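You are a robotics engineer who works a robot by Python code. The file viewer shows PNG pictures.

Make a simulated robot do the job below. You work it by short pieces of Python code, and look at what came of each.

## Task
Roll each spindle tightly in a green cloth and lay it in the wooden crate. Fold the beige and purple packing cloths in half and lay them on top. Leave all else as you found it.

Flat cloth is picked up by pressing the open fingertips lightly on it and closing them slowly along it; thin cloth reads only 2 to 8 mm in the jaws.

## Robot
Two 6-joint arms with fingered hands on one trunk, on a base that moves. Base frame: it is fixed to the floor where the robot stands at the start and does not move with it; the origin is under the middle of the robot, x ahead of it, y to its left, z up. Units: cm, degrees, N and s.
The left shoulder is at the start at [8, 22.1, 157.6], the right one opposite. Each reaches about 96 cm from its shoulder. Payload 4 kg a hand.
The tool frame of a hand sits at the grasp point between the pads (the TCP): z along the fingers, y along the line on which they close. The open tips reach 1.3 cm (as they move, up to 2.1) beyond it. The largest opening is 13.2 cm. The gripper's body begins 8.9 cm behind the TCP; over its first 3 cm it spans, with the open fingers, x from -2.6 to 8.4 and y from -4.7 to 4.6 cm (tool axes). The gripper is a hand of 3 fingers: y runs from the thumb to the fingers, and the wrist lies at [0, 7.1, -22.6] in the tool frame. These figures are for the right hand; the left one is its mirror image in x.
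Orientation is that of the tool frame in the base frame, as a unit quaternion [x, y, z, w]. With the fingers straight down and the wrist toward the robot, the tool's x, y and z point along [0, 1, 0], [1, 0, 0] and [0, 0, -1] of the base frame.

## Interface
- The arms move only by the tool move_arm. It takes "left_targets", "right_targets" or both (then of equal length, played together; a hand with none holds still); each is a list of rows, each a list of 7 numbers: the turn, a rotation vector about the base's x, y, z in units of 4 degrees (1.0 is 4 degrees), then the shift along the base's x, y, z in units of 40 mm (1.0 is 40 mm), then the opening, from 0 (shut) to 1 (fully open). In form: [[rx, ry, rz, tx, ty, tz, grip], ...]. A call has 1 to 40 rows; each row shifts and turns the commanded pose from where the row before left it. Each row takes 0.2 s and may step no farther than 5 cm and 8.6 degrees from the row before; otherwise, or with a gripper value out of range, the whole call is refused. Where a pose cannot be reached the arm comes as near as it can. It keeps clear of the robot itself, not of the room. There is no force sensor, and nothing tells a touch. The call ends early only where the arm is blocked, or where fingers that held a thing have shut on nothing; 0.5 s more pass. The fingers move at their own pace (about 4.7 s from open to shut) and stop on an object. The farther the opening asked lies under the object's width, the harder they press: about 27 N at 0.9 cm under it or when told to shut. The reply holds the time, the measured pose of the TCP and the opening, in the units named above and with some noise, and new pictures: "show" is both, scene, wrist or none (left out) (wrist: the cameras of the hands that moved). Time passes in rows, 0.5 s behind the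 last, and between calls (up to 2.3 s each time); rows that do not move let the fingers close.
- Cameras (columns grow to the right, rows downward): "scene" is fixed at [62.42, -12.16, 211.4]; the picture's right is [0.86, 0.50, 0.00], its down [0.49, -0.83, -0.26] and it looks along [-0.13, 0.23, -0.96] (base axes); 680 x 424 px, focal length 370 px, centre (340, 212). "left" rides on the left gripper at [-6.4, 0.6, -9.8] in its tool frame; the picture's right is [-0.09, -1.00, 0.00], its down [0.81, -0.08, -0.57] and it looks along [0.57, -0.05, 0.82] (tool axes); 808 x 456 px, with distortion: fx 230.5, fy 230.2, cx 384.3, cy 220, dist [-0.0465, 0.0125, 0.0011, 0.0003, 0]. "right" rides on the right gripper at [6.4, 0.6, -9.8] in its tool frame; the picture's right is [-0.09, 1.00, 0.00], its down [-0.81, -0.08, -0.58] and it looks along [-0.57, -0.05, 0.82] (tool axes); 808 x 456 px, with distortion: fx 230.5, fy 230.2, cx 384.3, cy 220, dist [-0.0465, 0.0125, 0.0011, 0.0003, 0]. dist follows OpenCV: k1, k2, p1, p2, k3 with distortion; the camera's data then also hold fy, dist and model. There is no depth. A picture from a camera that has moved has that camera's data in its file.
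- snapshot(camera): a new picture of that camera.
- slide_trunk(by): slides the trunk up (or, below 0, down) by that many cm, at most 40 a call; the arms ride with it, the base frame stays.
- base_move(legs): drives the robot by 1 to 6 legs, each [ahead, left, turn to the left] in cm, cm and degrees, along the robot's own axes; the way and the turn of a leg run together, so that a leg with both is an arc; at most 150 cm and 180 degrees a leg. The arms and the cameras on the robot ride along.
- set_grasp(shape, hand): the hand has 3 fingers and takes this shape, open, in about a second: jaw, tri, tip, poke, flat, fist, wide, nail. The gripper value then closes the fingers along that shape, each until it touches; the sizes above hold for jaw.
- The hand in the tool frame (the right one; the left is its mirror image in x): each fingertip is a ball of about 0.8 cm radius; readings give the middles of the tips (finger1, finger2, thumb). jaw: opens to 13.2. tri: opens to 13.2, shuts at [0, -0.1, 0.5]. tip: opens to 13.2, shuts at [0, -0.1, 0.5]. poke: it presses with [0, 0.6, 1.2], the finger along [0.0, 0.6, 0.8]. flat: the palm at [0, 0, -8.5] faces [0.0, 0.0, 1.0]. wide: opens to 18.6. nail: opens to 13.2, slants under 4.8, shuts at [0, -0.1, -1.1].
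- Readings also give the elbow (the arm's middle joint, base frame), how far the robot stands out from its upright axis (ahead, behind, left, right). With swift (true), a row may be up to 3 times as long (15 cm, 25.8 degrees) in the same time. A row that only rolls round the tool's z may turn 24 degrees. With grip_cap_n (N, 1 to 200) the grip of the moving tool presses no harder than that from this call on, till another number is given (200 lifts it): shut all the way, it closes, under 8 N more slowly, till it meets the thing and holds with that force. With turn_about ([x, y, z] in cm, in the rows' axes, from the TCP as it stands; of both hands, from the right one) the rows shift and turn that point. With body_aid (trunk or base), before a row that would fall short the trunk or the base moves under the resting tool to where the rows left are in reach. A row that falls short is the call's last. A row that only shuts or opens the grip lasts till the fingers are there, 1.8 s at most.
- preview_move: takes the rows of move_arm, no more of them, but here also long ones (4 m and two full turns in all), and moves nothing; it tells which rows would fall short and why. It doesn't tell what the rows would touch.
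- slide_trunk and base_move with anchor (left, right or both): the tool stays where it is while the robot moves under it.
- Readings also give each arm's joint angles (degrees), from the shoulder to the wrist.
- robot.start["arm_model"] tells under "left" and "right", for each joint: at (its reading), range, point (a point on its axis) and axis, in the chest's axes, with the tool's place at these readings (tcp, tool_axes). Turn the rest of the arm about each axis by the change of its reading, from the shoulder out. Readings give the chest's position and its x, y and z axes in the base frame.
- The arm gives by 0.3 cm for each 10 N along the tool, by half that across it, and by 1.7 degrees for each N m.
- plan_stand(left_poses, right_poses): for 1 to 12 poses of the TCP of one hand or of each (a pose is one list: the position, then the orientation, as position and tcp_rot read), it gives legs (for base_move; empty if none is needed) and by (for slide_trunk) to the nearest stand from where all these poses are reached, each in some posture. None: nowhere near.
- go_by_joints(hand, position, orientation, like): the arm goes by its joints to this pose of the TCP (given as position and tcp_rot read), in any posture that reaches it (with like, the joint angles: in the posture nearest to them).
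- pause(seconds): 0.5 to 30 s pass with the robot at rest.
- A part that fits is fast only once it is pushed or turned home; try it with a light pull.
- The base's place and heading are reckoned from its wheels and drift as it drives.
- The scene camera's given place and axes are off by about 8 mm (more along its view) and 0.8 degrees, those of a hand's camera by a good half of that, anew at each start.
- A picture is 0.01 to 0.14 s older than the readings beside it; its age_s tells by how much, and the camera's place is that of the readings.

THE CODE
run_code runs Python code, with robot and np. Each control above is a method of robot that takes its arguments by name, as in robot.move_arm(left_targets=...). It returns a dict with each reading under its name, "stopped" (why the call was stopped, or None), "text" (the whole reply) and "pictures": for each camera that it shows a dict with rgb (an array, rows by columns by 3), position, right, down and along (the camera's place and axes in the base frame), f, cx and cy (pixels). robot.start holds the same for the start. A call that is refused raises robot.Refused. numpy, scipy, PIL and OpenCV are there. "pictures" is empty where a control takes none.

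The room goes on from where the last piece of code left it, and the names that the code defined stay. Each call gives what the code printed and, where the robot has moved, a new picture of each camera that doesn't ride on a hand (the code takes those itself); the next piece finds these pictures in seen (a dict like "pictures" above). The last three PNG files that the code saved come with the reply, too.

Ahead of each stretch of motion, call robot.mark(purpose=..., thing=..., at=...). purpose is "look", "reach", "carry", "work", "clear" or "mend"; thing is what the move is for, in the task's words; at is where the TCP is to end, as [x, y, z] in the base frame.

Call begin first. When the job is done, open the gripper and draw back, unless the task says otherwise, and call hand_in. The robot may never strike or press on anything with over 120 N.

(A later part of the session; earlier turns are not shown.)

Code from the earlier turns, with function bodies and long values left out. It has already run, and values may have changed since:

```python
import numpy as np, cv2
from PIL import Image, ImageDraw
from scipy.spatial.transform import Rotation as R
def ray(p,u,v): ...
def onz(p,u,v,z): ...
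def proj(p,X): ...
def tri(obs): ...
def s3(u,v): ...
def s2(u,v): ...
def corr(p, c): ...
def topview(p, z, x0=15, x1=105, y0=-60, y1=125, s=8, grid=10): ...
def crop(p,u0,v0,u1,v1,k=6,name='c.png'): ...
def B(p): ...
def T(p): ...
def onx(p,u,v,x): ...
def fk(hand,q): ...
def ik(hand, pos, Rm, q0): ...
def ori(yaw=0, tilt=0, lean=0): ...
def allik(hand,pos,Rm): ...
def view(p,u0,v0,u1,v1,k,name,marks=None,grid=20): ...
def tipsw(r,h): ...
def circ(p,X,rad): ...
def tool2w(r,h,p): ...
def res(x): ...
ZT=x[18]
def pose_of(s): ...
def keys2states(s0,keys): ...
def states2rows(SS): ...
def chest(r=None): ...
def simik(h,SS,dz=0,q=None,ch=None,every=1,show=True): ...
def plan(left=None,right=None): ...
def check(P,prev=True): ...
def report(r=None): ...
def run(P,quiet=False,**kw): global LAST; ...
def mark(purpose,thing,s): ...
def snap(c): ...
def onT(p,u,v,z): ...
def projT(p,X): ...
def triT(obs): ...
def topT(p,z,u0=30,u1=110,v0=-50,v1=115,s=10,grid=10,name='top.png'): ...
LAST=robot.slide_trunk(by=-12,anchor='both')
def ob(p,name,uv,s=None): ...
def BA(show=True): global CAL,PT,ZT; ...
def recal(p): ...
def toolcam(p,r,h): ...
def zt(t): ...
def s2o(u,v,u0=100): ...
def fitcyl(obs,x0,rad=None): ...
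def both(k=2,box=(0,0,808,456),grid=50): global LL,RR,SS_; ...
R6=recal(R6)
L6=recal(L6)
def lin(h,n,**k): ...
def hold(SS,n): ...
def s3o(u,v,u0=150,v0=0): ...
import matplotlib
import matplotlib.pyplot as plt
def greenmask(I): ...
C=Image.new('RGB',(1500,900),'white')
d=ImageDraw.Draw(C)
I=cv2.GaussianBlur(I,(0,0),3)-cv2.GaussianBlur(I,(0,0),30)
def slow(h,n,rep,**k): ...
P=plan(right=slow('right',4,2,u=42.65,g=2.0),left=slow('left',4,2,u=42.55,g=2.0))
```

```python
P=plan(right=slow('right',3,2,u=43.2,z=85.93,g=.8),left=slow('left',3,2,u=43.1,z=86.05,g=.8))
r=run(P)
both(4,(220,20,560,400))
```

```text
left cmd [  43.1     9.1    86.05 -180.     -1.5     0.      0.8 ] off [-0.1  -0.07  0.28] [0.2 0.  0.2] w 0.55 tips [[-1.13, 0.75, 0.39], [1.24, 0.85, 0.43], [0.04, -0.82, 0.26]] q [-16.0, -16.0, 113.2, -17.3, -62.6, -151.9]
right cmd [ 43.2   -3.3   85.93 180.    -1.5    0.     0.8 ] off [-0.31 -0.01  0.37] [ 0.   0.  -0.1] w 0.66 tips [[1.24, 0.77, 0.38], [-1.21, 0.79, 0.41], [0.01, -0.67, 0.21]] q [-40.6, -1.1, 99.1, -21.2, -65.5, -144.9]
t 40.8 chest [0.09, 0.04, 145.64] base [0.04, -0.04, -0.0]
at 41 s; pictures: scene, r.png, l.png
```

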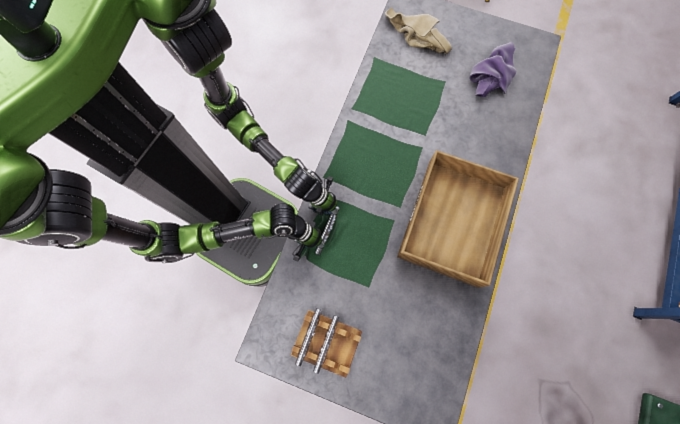

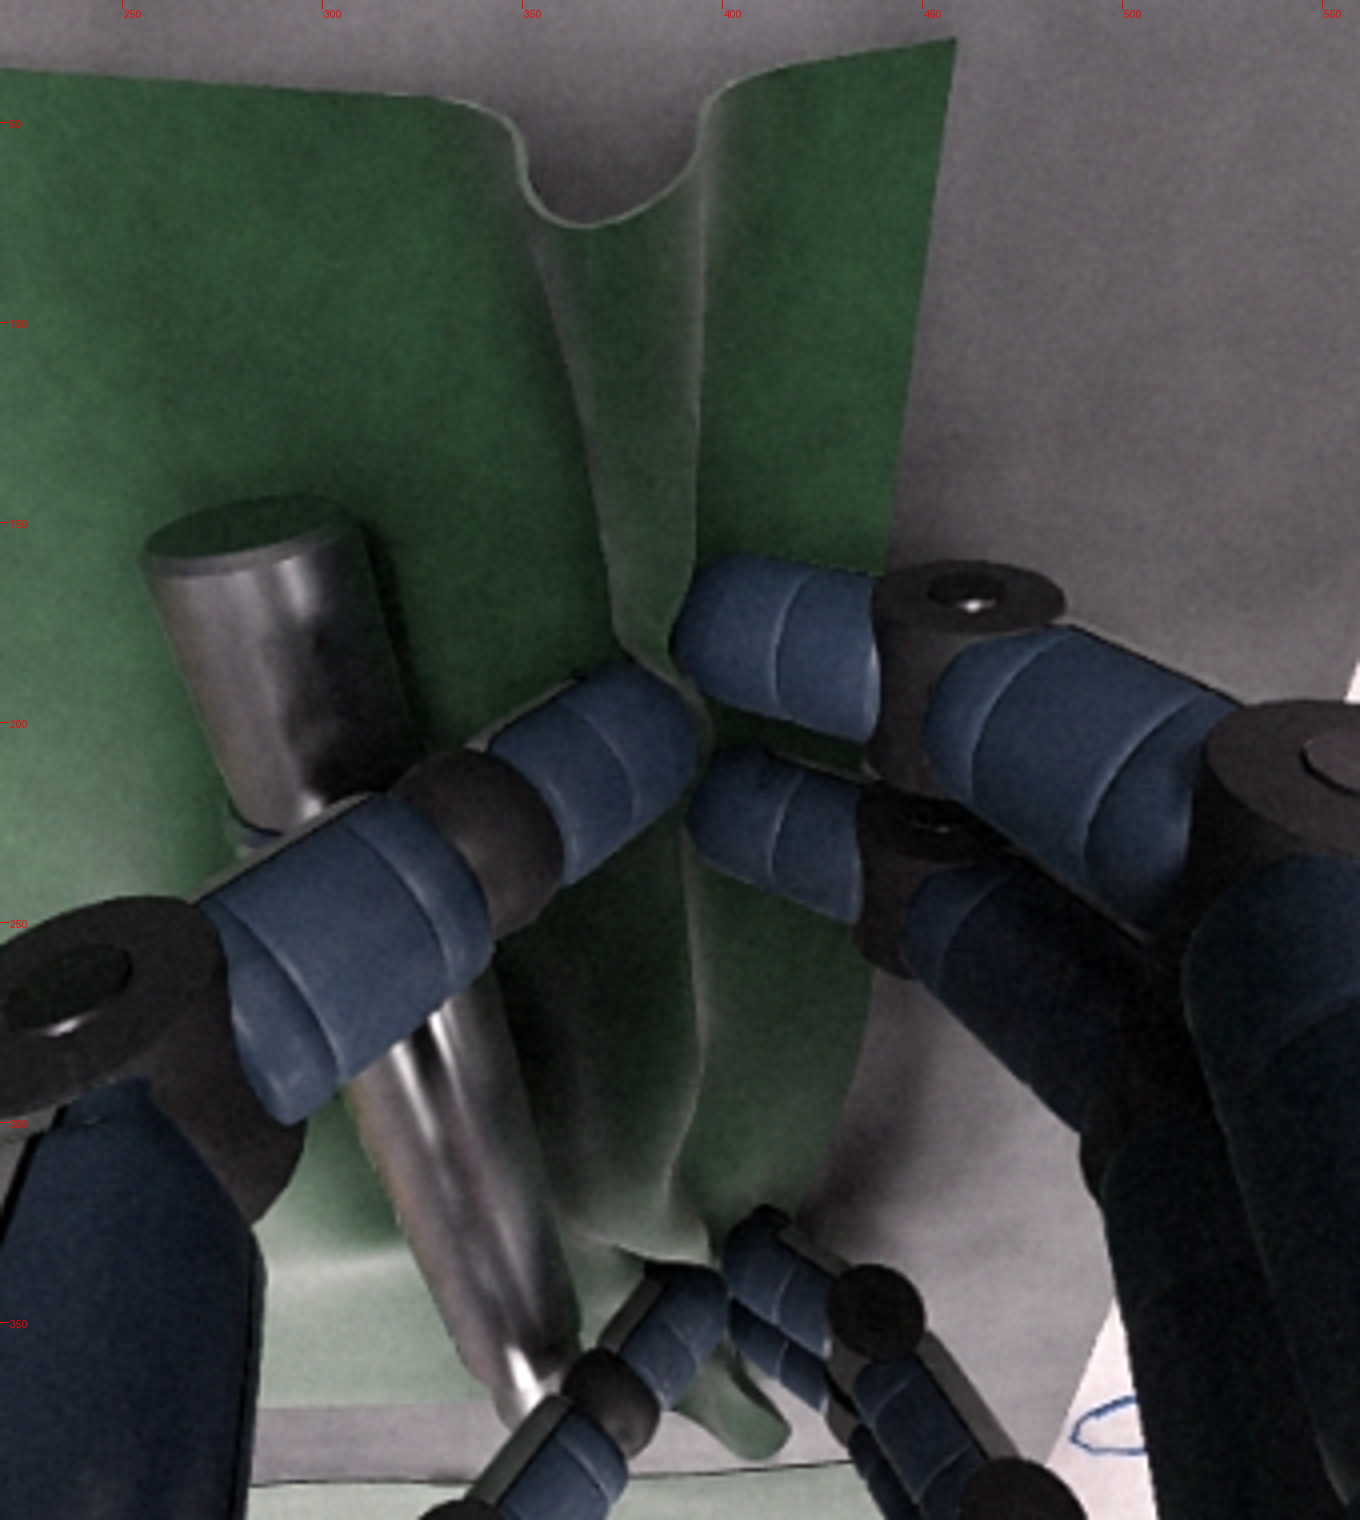

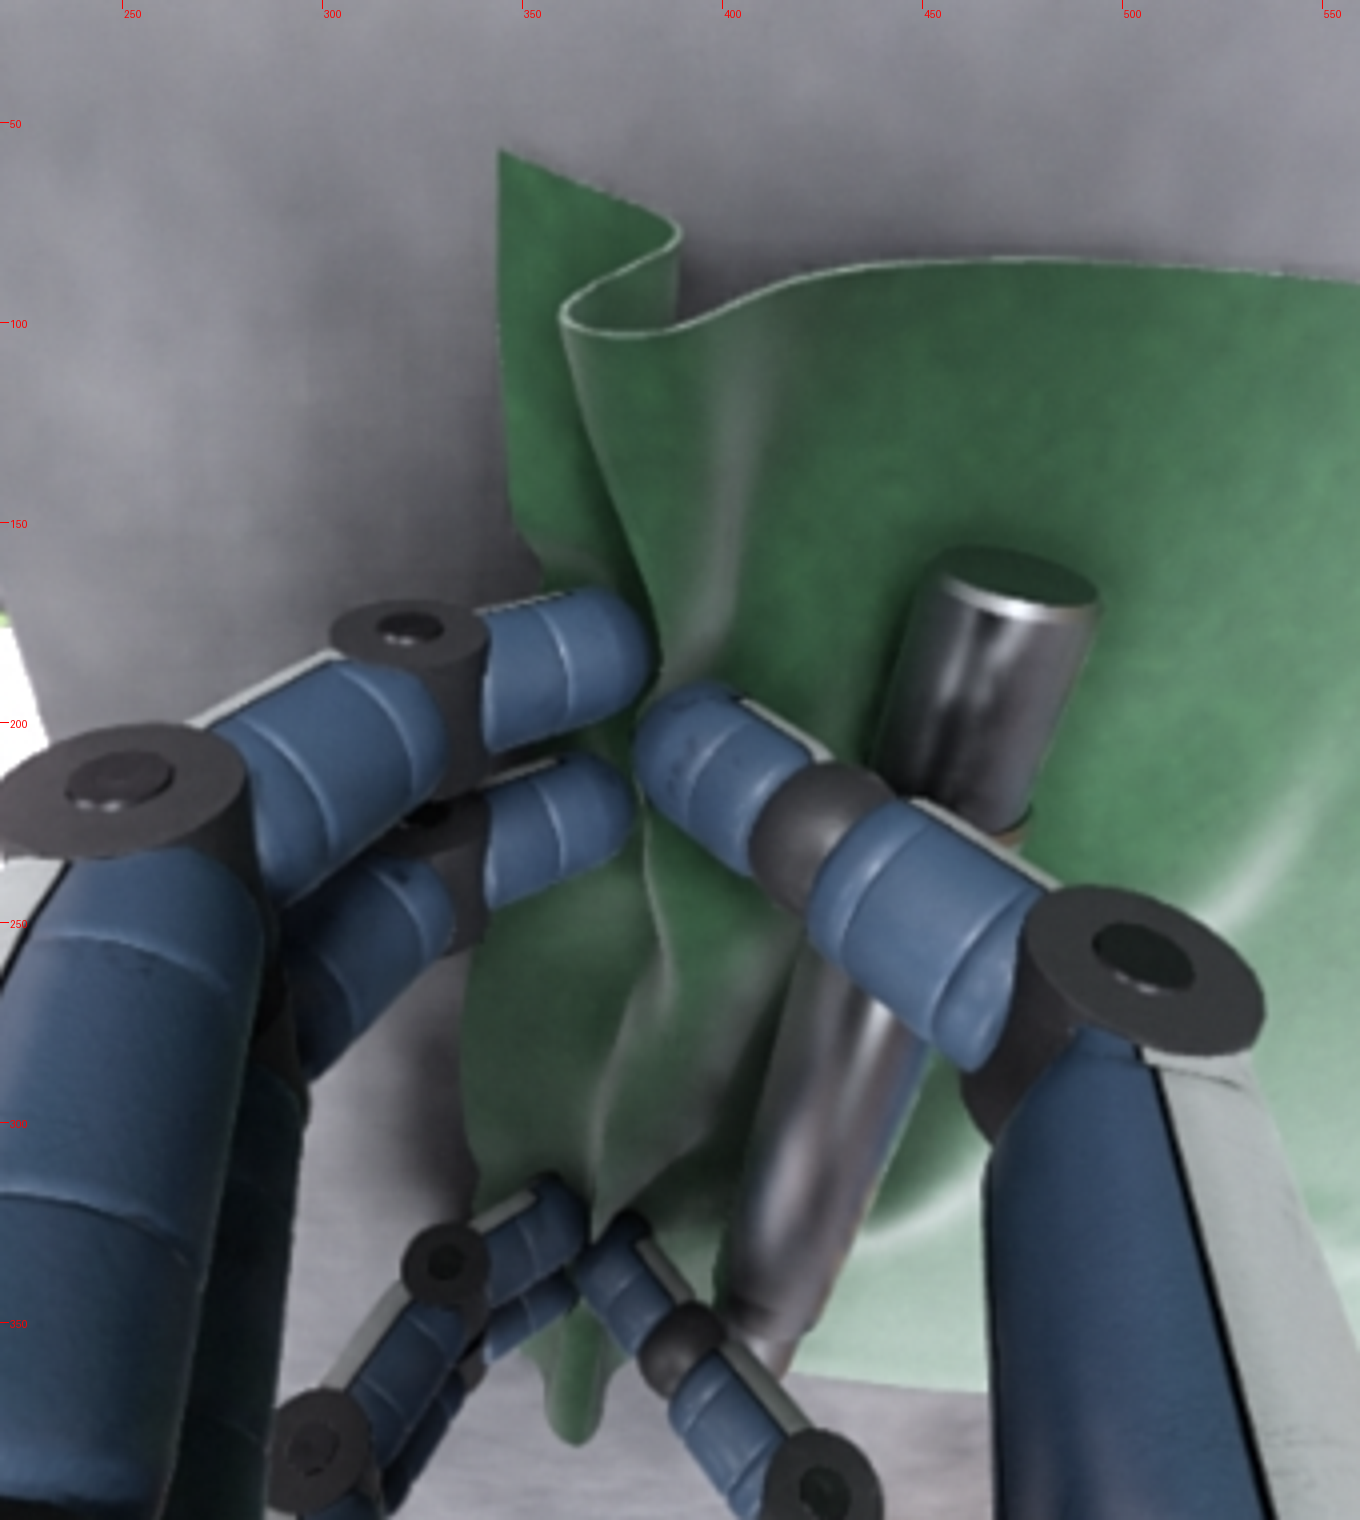

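```python
P=plan(right=hold(slow('right',1,2,u=43.35,z=85.9,g=.3),1),left=hold(slow('left',1,2,u=43.25,z=86.02,g=.3),1))
r=run(P)
def pair(box=(290,130,490,400),k=5,name='c.png'):
    global RR,LL,SS_
    RR=snap('right');LL=snap('left');SS_=snap('scene')
    a=view(LL,*box,k,None,grid=50);b=view(RR,*box,k,None,grid=50)
    I=Image.new('RGB',(a.width*2,a.height));I.paste(a,(0,0));I.paste(b,(a.width,0));I.save(name)
pair()
```

```text
left cmd [  43.25    9.1    86.02 -180.     -1.5     0.      0.3 ] off [-0.16 -0.07  0.33] [ 0.1 -0.   0.2] w 0.12 tips [[-1.2, 0.72, 0.43], [1.21, 0.75, 0.41], [0.03, -0.66, 0.23]] q [-15.9, -15.8, 113.1, -17.3, -62.6, -152.0]
right cmd [ 43.35  -3.3   85.9  180.    -1.5    0.     0.3 ] off [-0.29 -0.    0.42] [ 0.   0.  -0.1] w 0.31 tips [[1.2, 0.64, 0.41], [-1.19, 0.65, 0.4], [0.03, -0.62, 0.13]] q [-40.5, -0.9, 98.8, -21.1, -65.4, -145.1]
t 42.2 chest [0.05, 0.04, 145.65] base [0.04, -0.04, -0.0]
at 42 s; pictures: scene, c.png
```

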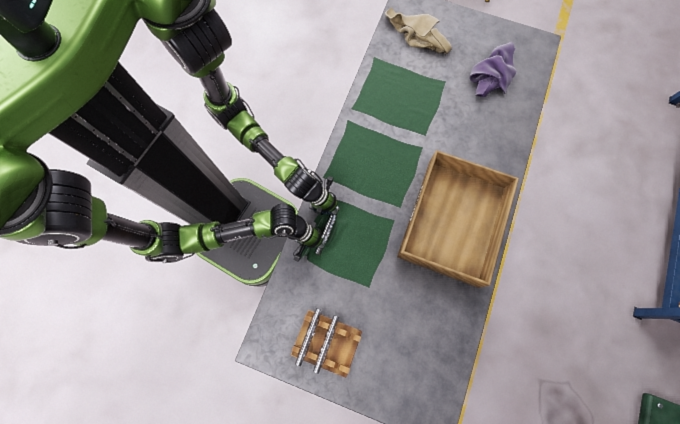

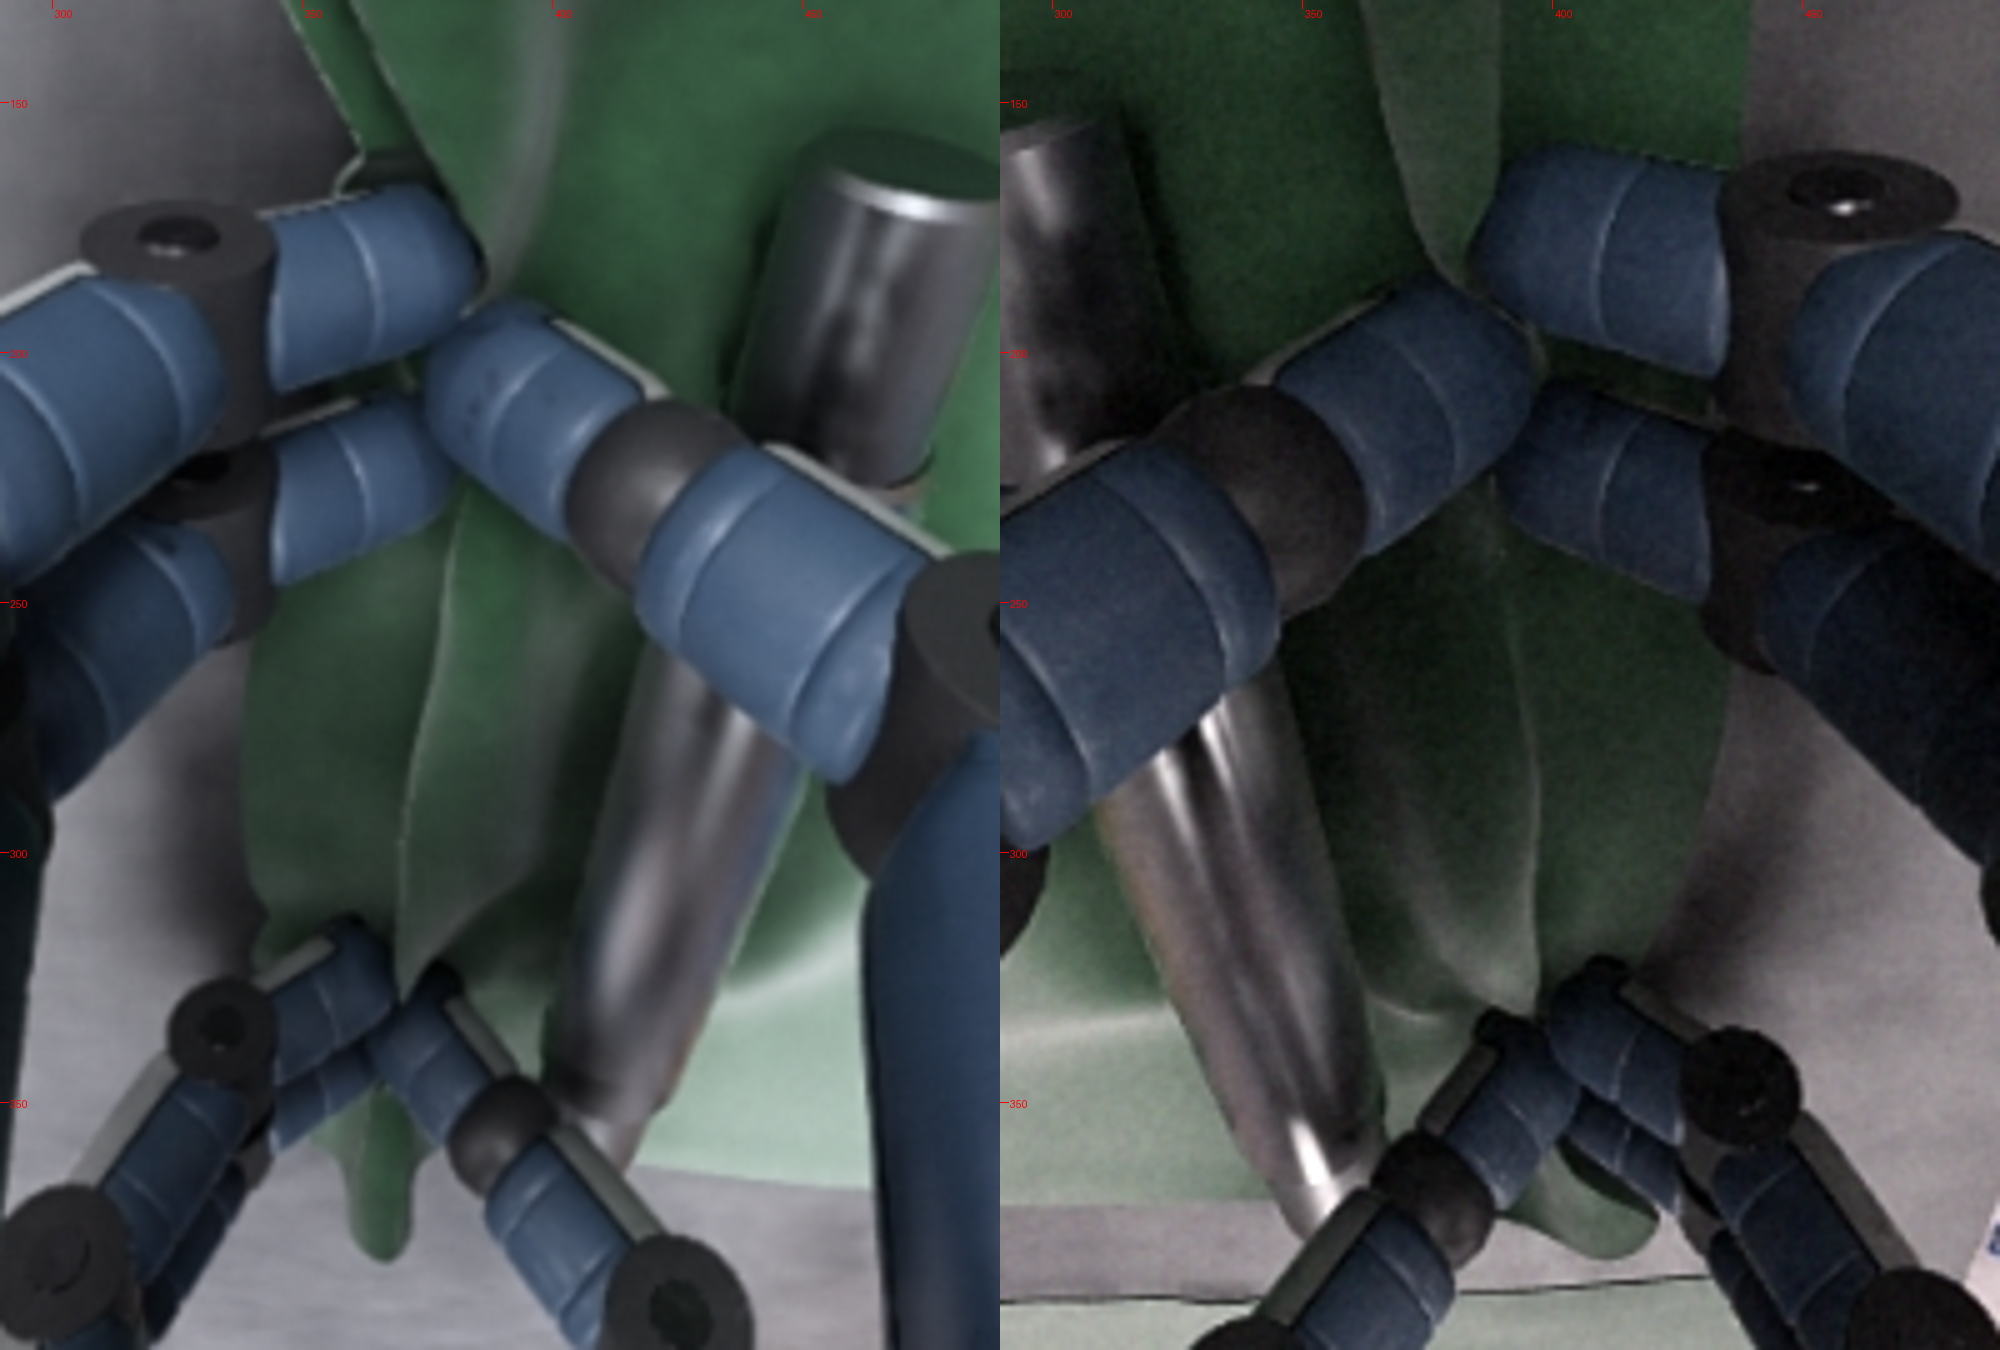

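```python
P=plan(right=hold(slow('right',1,2,g=0),2),left=hold(slow('left',1,2,g=0),2))
r=run(P,grip_cap_n=10)
P=plan(right=[(6,dict(u=43.7,z=88.0))],left=[(6,dict(u=43.6,z=88.1))])
r=run(P)
pair((240,20,540,400),3)
```

```text
left cmd [  43.25    9.1    86.02 -180.     -1.5     0.      0.  ] off [-0.17 -0.09  0.31] [0.1 0.1 0.2] w 0.0 tips [[-1.24, 0.5, 0.47], [1.11, 0.5, 0.37], [-0.03, -0.57, 0.23]] q [-15.9, -15.8, 113.1, -17.2, -62.6, -152.0]
right cmd [ 43.35  -3.3   85.9  180.    -1.5    0.     0.  ] off [-0.27 -0.01  0.46] [ 0.   0.  -0.1] w 0.04 tips [[1.21, 0.65, 0.43], [-1.19, 0.65, 0.4], [0.06, -0.55, 0.14]] q [-40.4, -0.8, 98.9, -21.0, -65.5, -145.1]
t 43.4 chest [0.06, 0.03, 145.64] base [0.04, -0.04, -0.0]
left cmd [  43.6    9.1   88.1 -180.    -1.5    0.     0. ] off [-0.18 -0.    0.05] [0.2 0.  0.1] w 0.0 tips [[-1.24, 0.5, 0.47], [1.19, 0.39, 0.44], [0.03, -0.39, 0.24]] q [-15.6, -15.4, 115.8, -16.6, -65.6, -153.4]
right cmd [ 43.7  -3.3  88.  180.   -1.5   0.    0. ] off [-0.28 -0.02  0.21] [-0.   0.1 -0.1] w 0.0 tips [[1.21, 0.65, 0.43], [-1.25, 0.49, 0.38], [0.06, -0.55, 0.14]] q [-40.3, -0.4, 101.5, -20.5, -68.3, -146.5]
t 45.0 chest [0.2, 0.06, 145.64] base [0.04, -0.04, -0.0]
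at 45 s; pictures: scene, c.png
```

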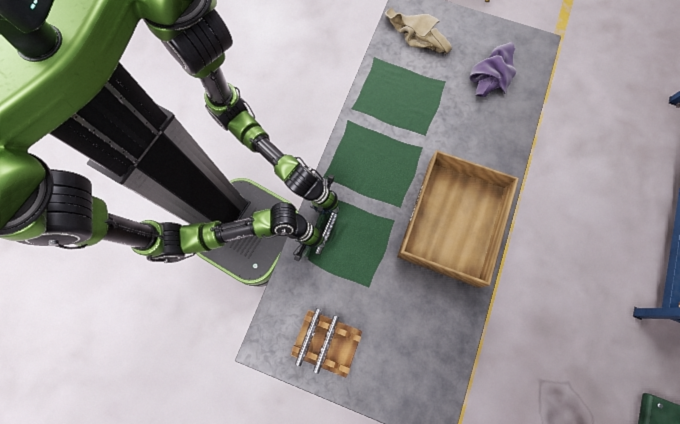

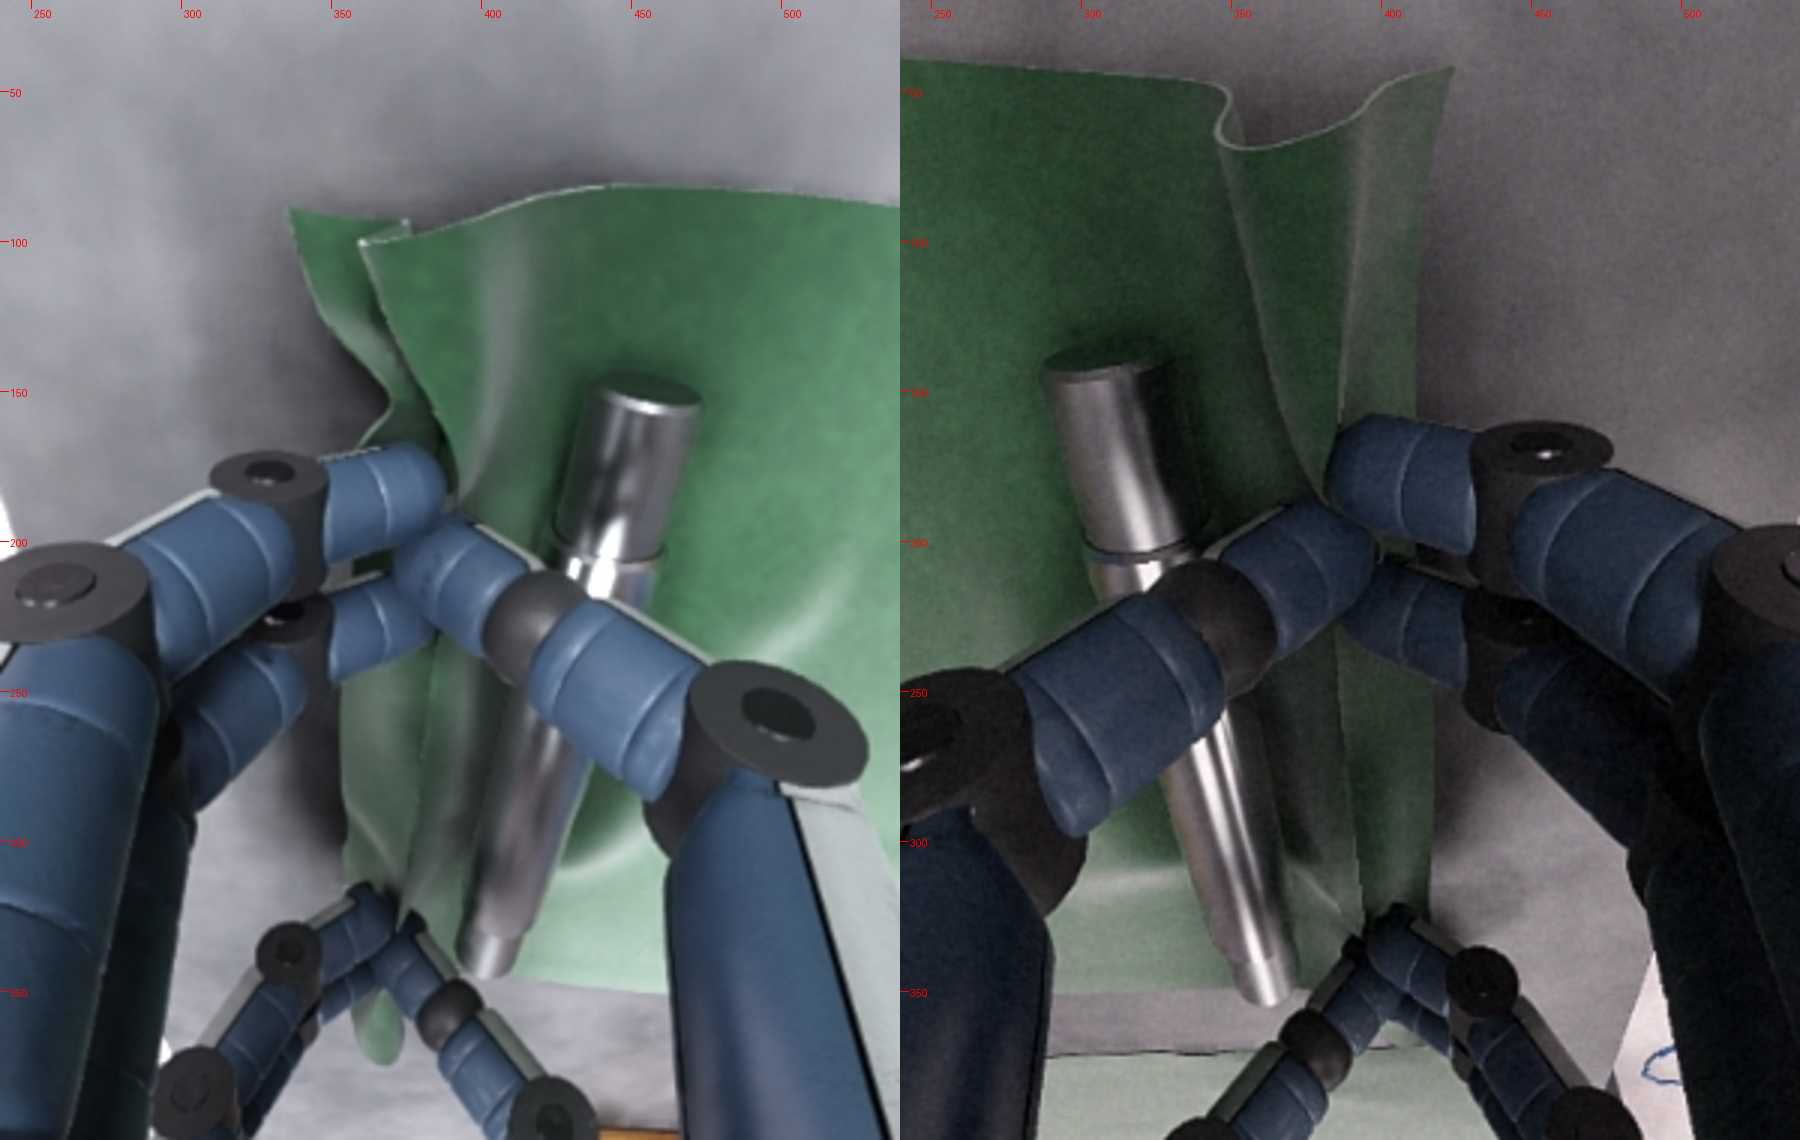

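```python
OFF={'left':np.array([-.17,0,.07]),'right':np.array([-.27,0,.21])}
VC=2.7
def two(keys,dv=None):
    # keys: (n, dict(u,z,tilt,g,dv)) true positions for both hands, mirrored about VC
    out={}
    for h,sg in(('left',1),('right',-1)):
        ks=[]
        for n,k in keys:
            k=dict(k)
            if 'u' in k:k['u']-=OFF[h][0]
            if 'z' in k:k['z']-=OFF[h][2]
            if 'dv' in k:k['v']=VC+sg*k.pop('dv')-OFF[h][1]
            if 'lean' in k:k['lean']*=sg
            ks.append((n,k))
        out[h]=ks
    return plan(**out)
P=two([(3,dict(u=44.6,z=88.95)),(4,dict(u=46.9,z=89.3,tilt=-4)),(5,dict(u=49.6,z=89.15,tilt=-9)),(5,dict(u=51.3,z=88.1,tilt=-14))])
assert check(P,prev=False)
mark('work','green cloth',[51.3,-3.3,88.1])
r=run(P)
both(3,(150,0,650,400))
```

```text
left 17 rows, max turn 1.3, max shift 0.6
left ik err max 0.00 at 6 min [ -15.  -15.   97.  -16.  -77. -163.] max [  -8.    4.  115.   -7.  -65. -154.] step [1. 1. 2. 1. 1. 1.] end [  -8.    4.   97.   -7.  -77. -163.]
right 17 rows, max turn 1.3, max shift 0.6
right ik err max 0.00 at 9 min [ -40.    0.   78.  -20.  -73. -156.] max [ -32.   18.  100.  -10.  -68. -147.] step [1. 1. 2. 1. 1. 1.] end [ -32.   18.   78.  -10.  -73. -156.]
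left cmd [  51.47    9.1    88.03 -180.    -14.      0.      0.  ] off [-0.09 -0.06  0.11] [ 0.  -0.2  0.1] w 0.0 tips [[-1.24, 0.5, 0.47], [1.19, 0.39, 0.44], [0.03, -0.39, 0.24]] q [-7.9, 3.1, 99.0, -7.6, -76.8, -163.1]
right cmd [ 51.57  -3.3   87.89 180.   -14.     0.     0.  ] off [-0.3  -0.07  0.22] [ 0.  -0.2  0.1] w 0.0 tips [[1.21, 0.65, 0.43], [-1.23, 0.59, 0.29], [0.06, -0.55, 0.14]] q [-32.4, 17.2, 80.6, -10.6, -73.6, -155.6]
t 48.9 chest [0.3, 0.07, 145.64] base [0.04, -0.04, -0.0]
at 49 s; pictures: scene, r.png, l.png
```

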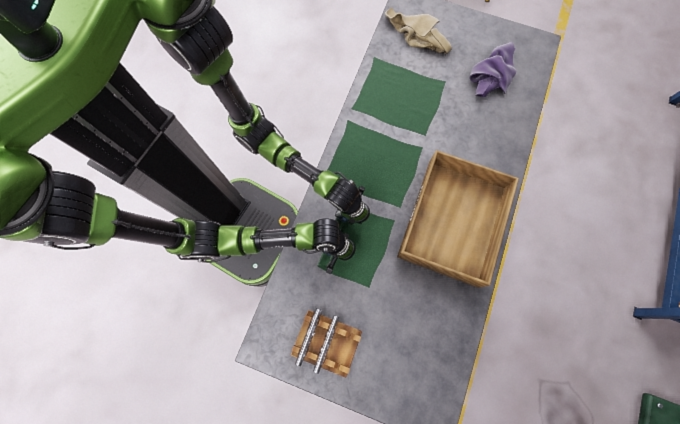

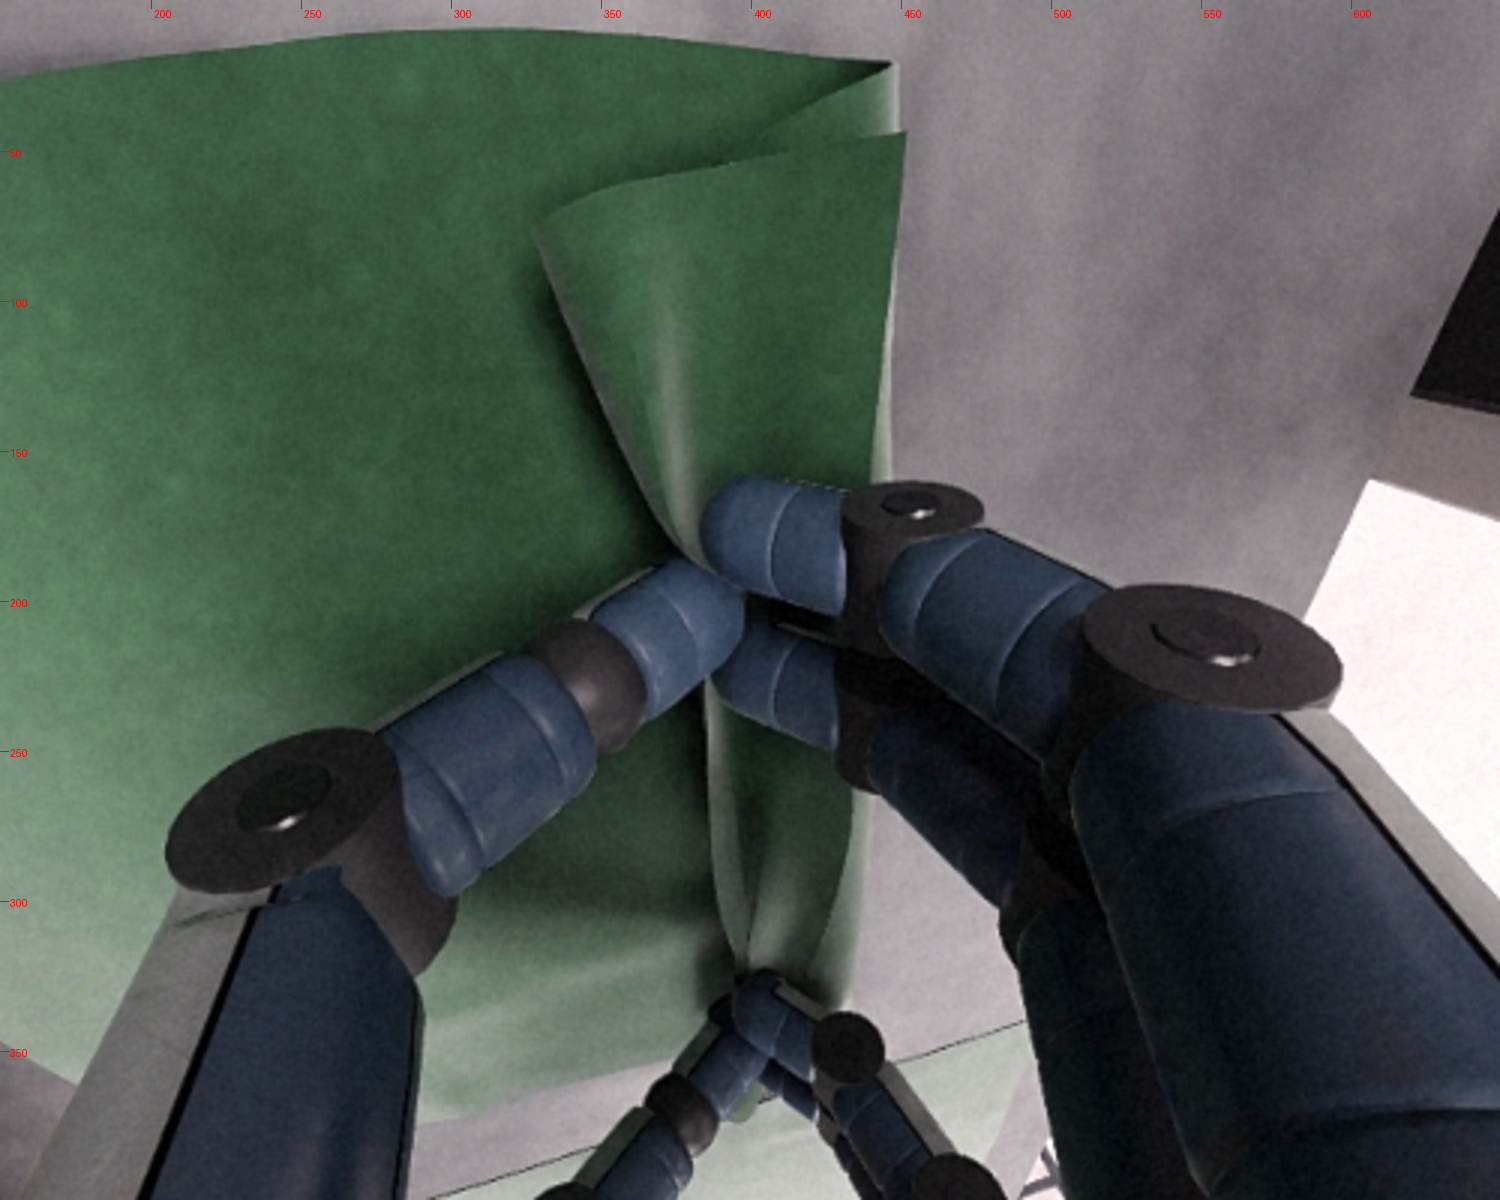

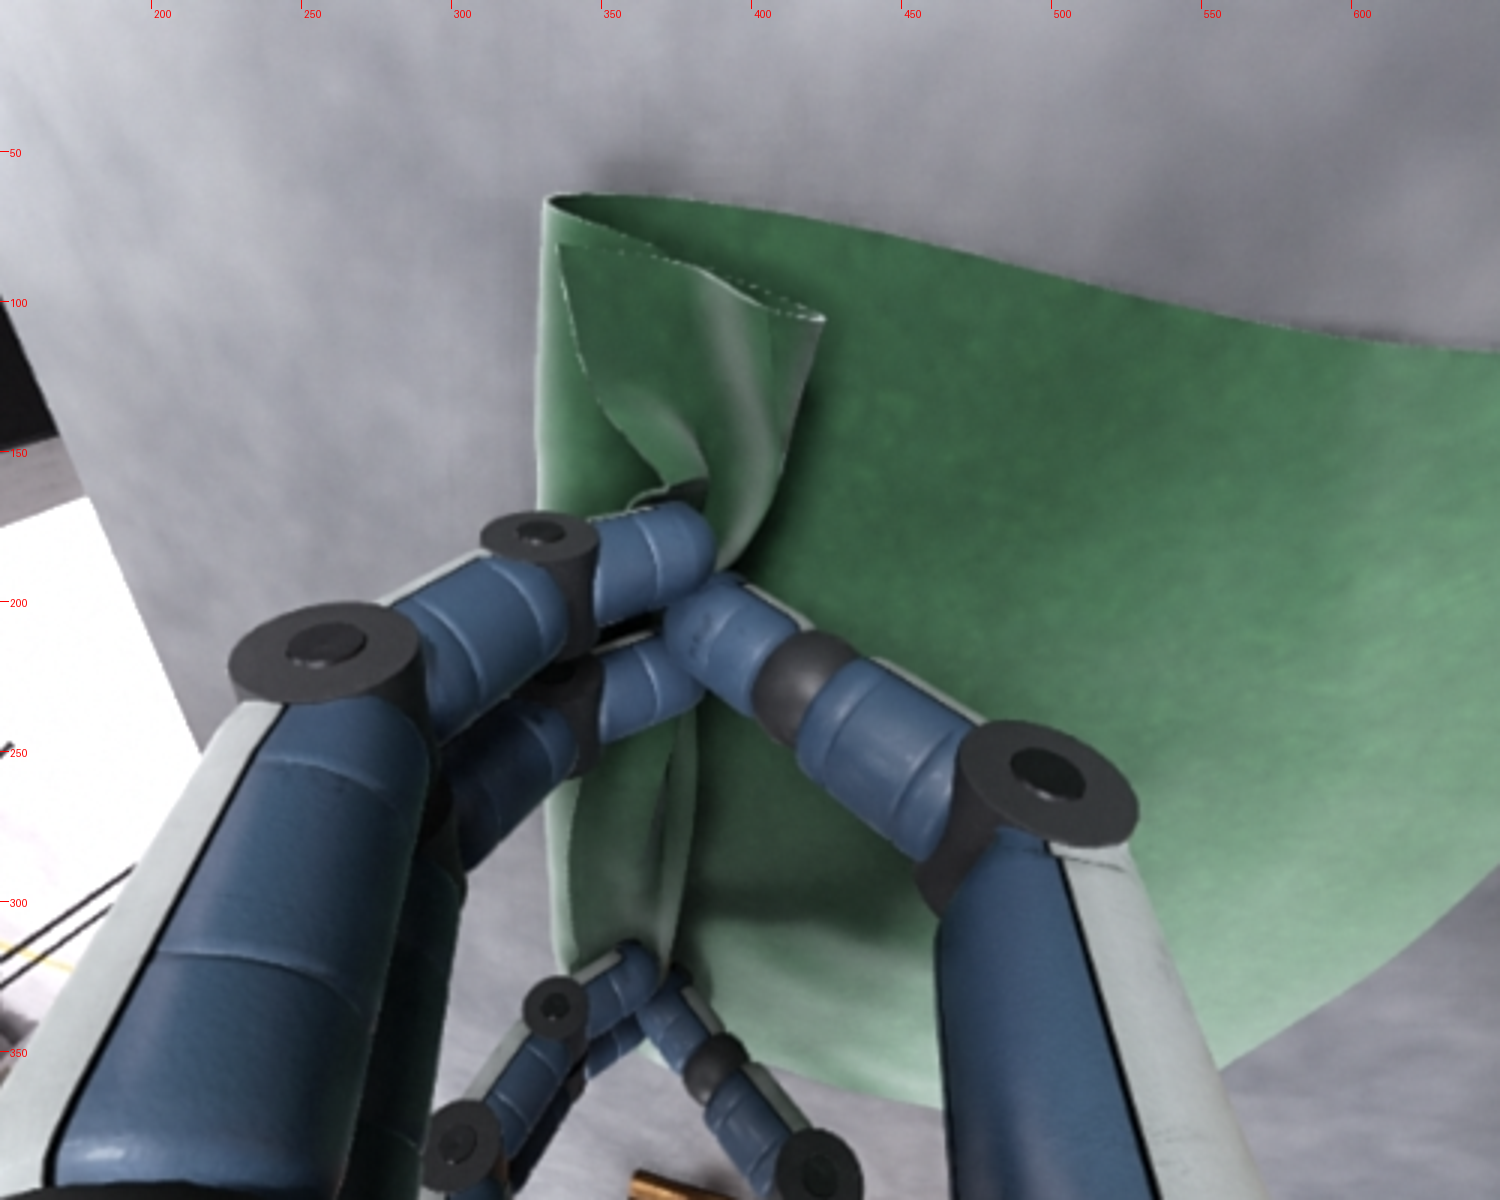

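```python
def tang(p,u,v,r,zc,side):
    # u of a cylinder (axis along v, centre height zc) that the ray touches; side=-1: the ray passes behind (robot side)
    o,d=ray(p,u,v);o=T(o);d=T(d);n=np.array([-d[2],d[0]]);n/=np.linalg.norm(n)
    if n[0]<0:n=-n
    uc=o[0]+(-side*r-n[1]*(zc-o[2]))/n[0]
    t=((uc-o[0])*d[0]+(zc-o[2])*d[2])/(d[0]**2+d[2]**2)
    return round(uc,2),round(o[1]+t*d[1],1)
print([tang(RR,*s3o(*a),1.3,86.5,-1) for a in[(893,70),(893,300),(890,470),(872,800),(862,930)]])
print([tang(LL,*s3o(*a),1.3,86.5,-1) for a in[(541,205),(535,400),(537,500),(545,820),(552,950)]])
```

```text
[(np.float64(49.85), np.float64(-9.5)), (np.float64(49.7), np.float64(-7.1)), (np.float64(49.6), np.float64(-4.8)), (np.float64(49.5), np.float64(2.4)), (np.float64(49.49), np.float64(7.1))]
[(np.float64(49.73), np.float64(14.6)), (np.float64(49.54), np.float64(11.9)), (np.float64(49.51), np.float64(10.2)), (np.float64(49.34), np.float64(2.0)), (np.float64(49.31), np.float64(-3.6))]
at 49 s; pictures: none, as the robot has not moved
```

```python
cR=toolcam(RR,LAST,'right');cL=toolcam(LL,LAST,'left')
print('R f j2',onx(cR,*s3o(1205,636),2.37).round(2),'j3',onx(cR,*s3o(910,506),2.25).round(2),'th j2',onx(cR,*s3o(283,793),1.16).round(2))
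print('L f j2',onx(cL,*s3o(327,643),-2.37).round(2),'j3',onx(cL,*s3o(541,533),-2.25).round(2))
# other hand seen from the side
def on_v(p,u,v,vv):
    o,d=ray(p,u,v);o=T(o);d=T(d);return o+d*(vv-o[1])/d[1]
def to_tool(r,h,X): return R.from_quat(r[h+'_tcp_rot']).as_matrix().T@(B(X)-np.array(r[h+'_position']))
print('left j3 from right cam',to_tool(LAST,'left',on_v(RR,*s3o(849,1046),9.04-2.1)).round(2))
print('right j3 from left cam',to_tool(LAST,'right',on_v(LL,*s3o(556,1006),-3.37+2.1)).round(2),'j2',to_tool(LAST,'right',on_v(LL,*s3o(459,1142),-3.37+2.2)).round(2))
P=two([(3,dict(u=52.0,z=88.0,g=1.5)),(3,dict(u=52,z=89.8,tilt=-3,g=1.5)),(11,dict(u=50.0,z=90.6,tilt=60,g=.6,dv=5.3))])
check(P)
SSx=keys2states(P['right'][-1],[(10,dict(u=70,z=90))]);q=simik('right',P['right'],show=False);simik('right',SSx,q=q)
SSx=keys2states(P['left'][-1],[(10,dict(u=70,z=90))]);q=simik('left',P['left'],show=False);simik('left',SSx,q=q)
```

```text
R f j2 [ 2.37  3.23 -4.54] j3 [ 2.25  1.9  -1.7 ] th j2 [ 1.16 -4.1  -4.19]
L f j2 [-2.37  3.25 -4.63] j3 [-2.25  1.9  -1.86]
left j3 from right cam [ 2.1   1.89 -1.15]
right j3 from left cam [-2.1   2.13 -1.13] j2 [-2.2   3.59 -4.11]
left 17 rows, max turn 7.7, max shift 0.8
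left ik err max 0.00 at 9 min [ -30.  -23.   95. -123.  -77. -164.] max [ -7.   5. 112.  -7. -32. -54.] step [ 3.  4.  4. 21.  8. 20.] end [ -30.  -23.   95. -123.  -47.  -54.]
right 17 rows, max turn 7.7, max shift 0.8
right ik err max 0.00 at 10 min [ -51.   -8.   77. -118.  -73. -156.] max [-32.  19.  97. -10. -38. -60.] step [ 2.  4.  5. 17.  6. 16.] end [ -51.   -8.   83. -118.  -48.  -60.]
every row is in reach
left fingertips at the last pose, as now bent (base frame): [[48.1, 16.8, 90.0], [48.5, 14.4, 90.1], [48.6, 15.6, 90.9]]
right fingertips at the last pose, as now bent (base frame): [[50.0, 3.9, 89.8], [49.7, 6.3, 89.8], [50.2, 5.1, 90.9]]
right ik err max 0.00 at 4 min [ -51.   -8.   45. -140.  -48.  -60.] max [ -34.   22.   83. -118.  -40.  -37.] step [3. 4. 6. 3. 2. 4.] end [ -34.   22.   45. -140.  -42.  -37.]
left ik err max 0.00 at 10 min [ -30.  -23.   70. -143.  -47.  -54.] max [ -11.    4.   95. -123.  -33.  -36.] step [3. 4. 4. 3. 3. 3.] end [ -11.    4.   70. -143.  -33.  -36.]
at 49 s; pictures: scene
```

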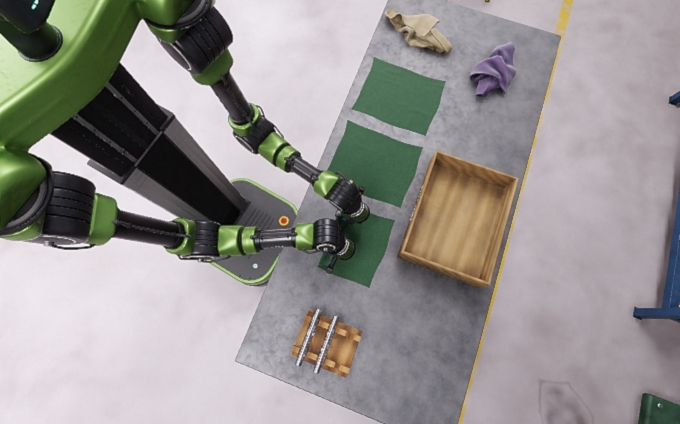

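```python
P=two([(3,dict(u=52.0,z=87.9,g=1.5)),(4,dict(u=52.3,z=90.0,tilt=-2,g=1.5)),(11,dict(u=49.9,z=90.7,tilt=58,g=.7,dv=5.3))])
assert check(P,prev=False)
mark('work','green cloth round the spindle',[49.9,-2.6,90.7])
r=run(P)
both(2)
```

```text
left 18 rows, max turn 7.4, max shift 0.7
left ik err max 0.00 at 16 min [ -29.  -24.   96. -120.  -77. -164.] max [ -7.   5. 112.  -7. -32. -57.] step [ 3.  4.  3. 20.  8. 20.] end [ -29.  -23.   97. -120.  -45.  -57.]
right 18 rows, max turn 7.4, max shift 0.7
right ik err max 0.00 at 11 min [ -51.   -8.   76. -115.  -73. -156.] max [-32.  19.  97. -10. -38. -63.] step [ 2.  4.  4. 16.  6. 15.] end [ -51.   -8.   85. -115.  -47.  -63.]
left cmd [  50.07    8.     90.63 -180.     58.      0.      0.7 ] off [-0.19 -0.04  0.08] [0.1 0.1 0.1] w 0.59 tips [[-1.2, 1.23, 0.56], [1.15, 1.21, 0.61], [0.0, -1.28, 0.5]] q [-30.3, -23.8, 97.9, -118.7, -45.6, -58.5]
right cmd [ 50.17  -2.6   90.49 180.    58.     0.     0.7 ] off [-0.38 -0.04  0.19] [ 0.1  0.1 -0.1] w 0.74 tips [[1.18, 1.18, 0.5], [-1.19, 1.23, 0.4], [0.04, -1.19, 0.42]] q [-51.3, -9.2, 86.3, -114.0, -47.2, -63.9]
t 52.9 chest [0.12, 0.06, 145.64] base [0.04, -0.04, -0.0]
at 53 s; pictures: scene, r.png, l.png
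```

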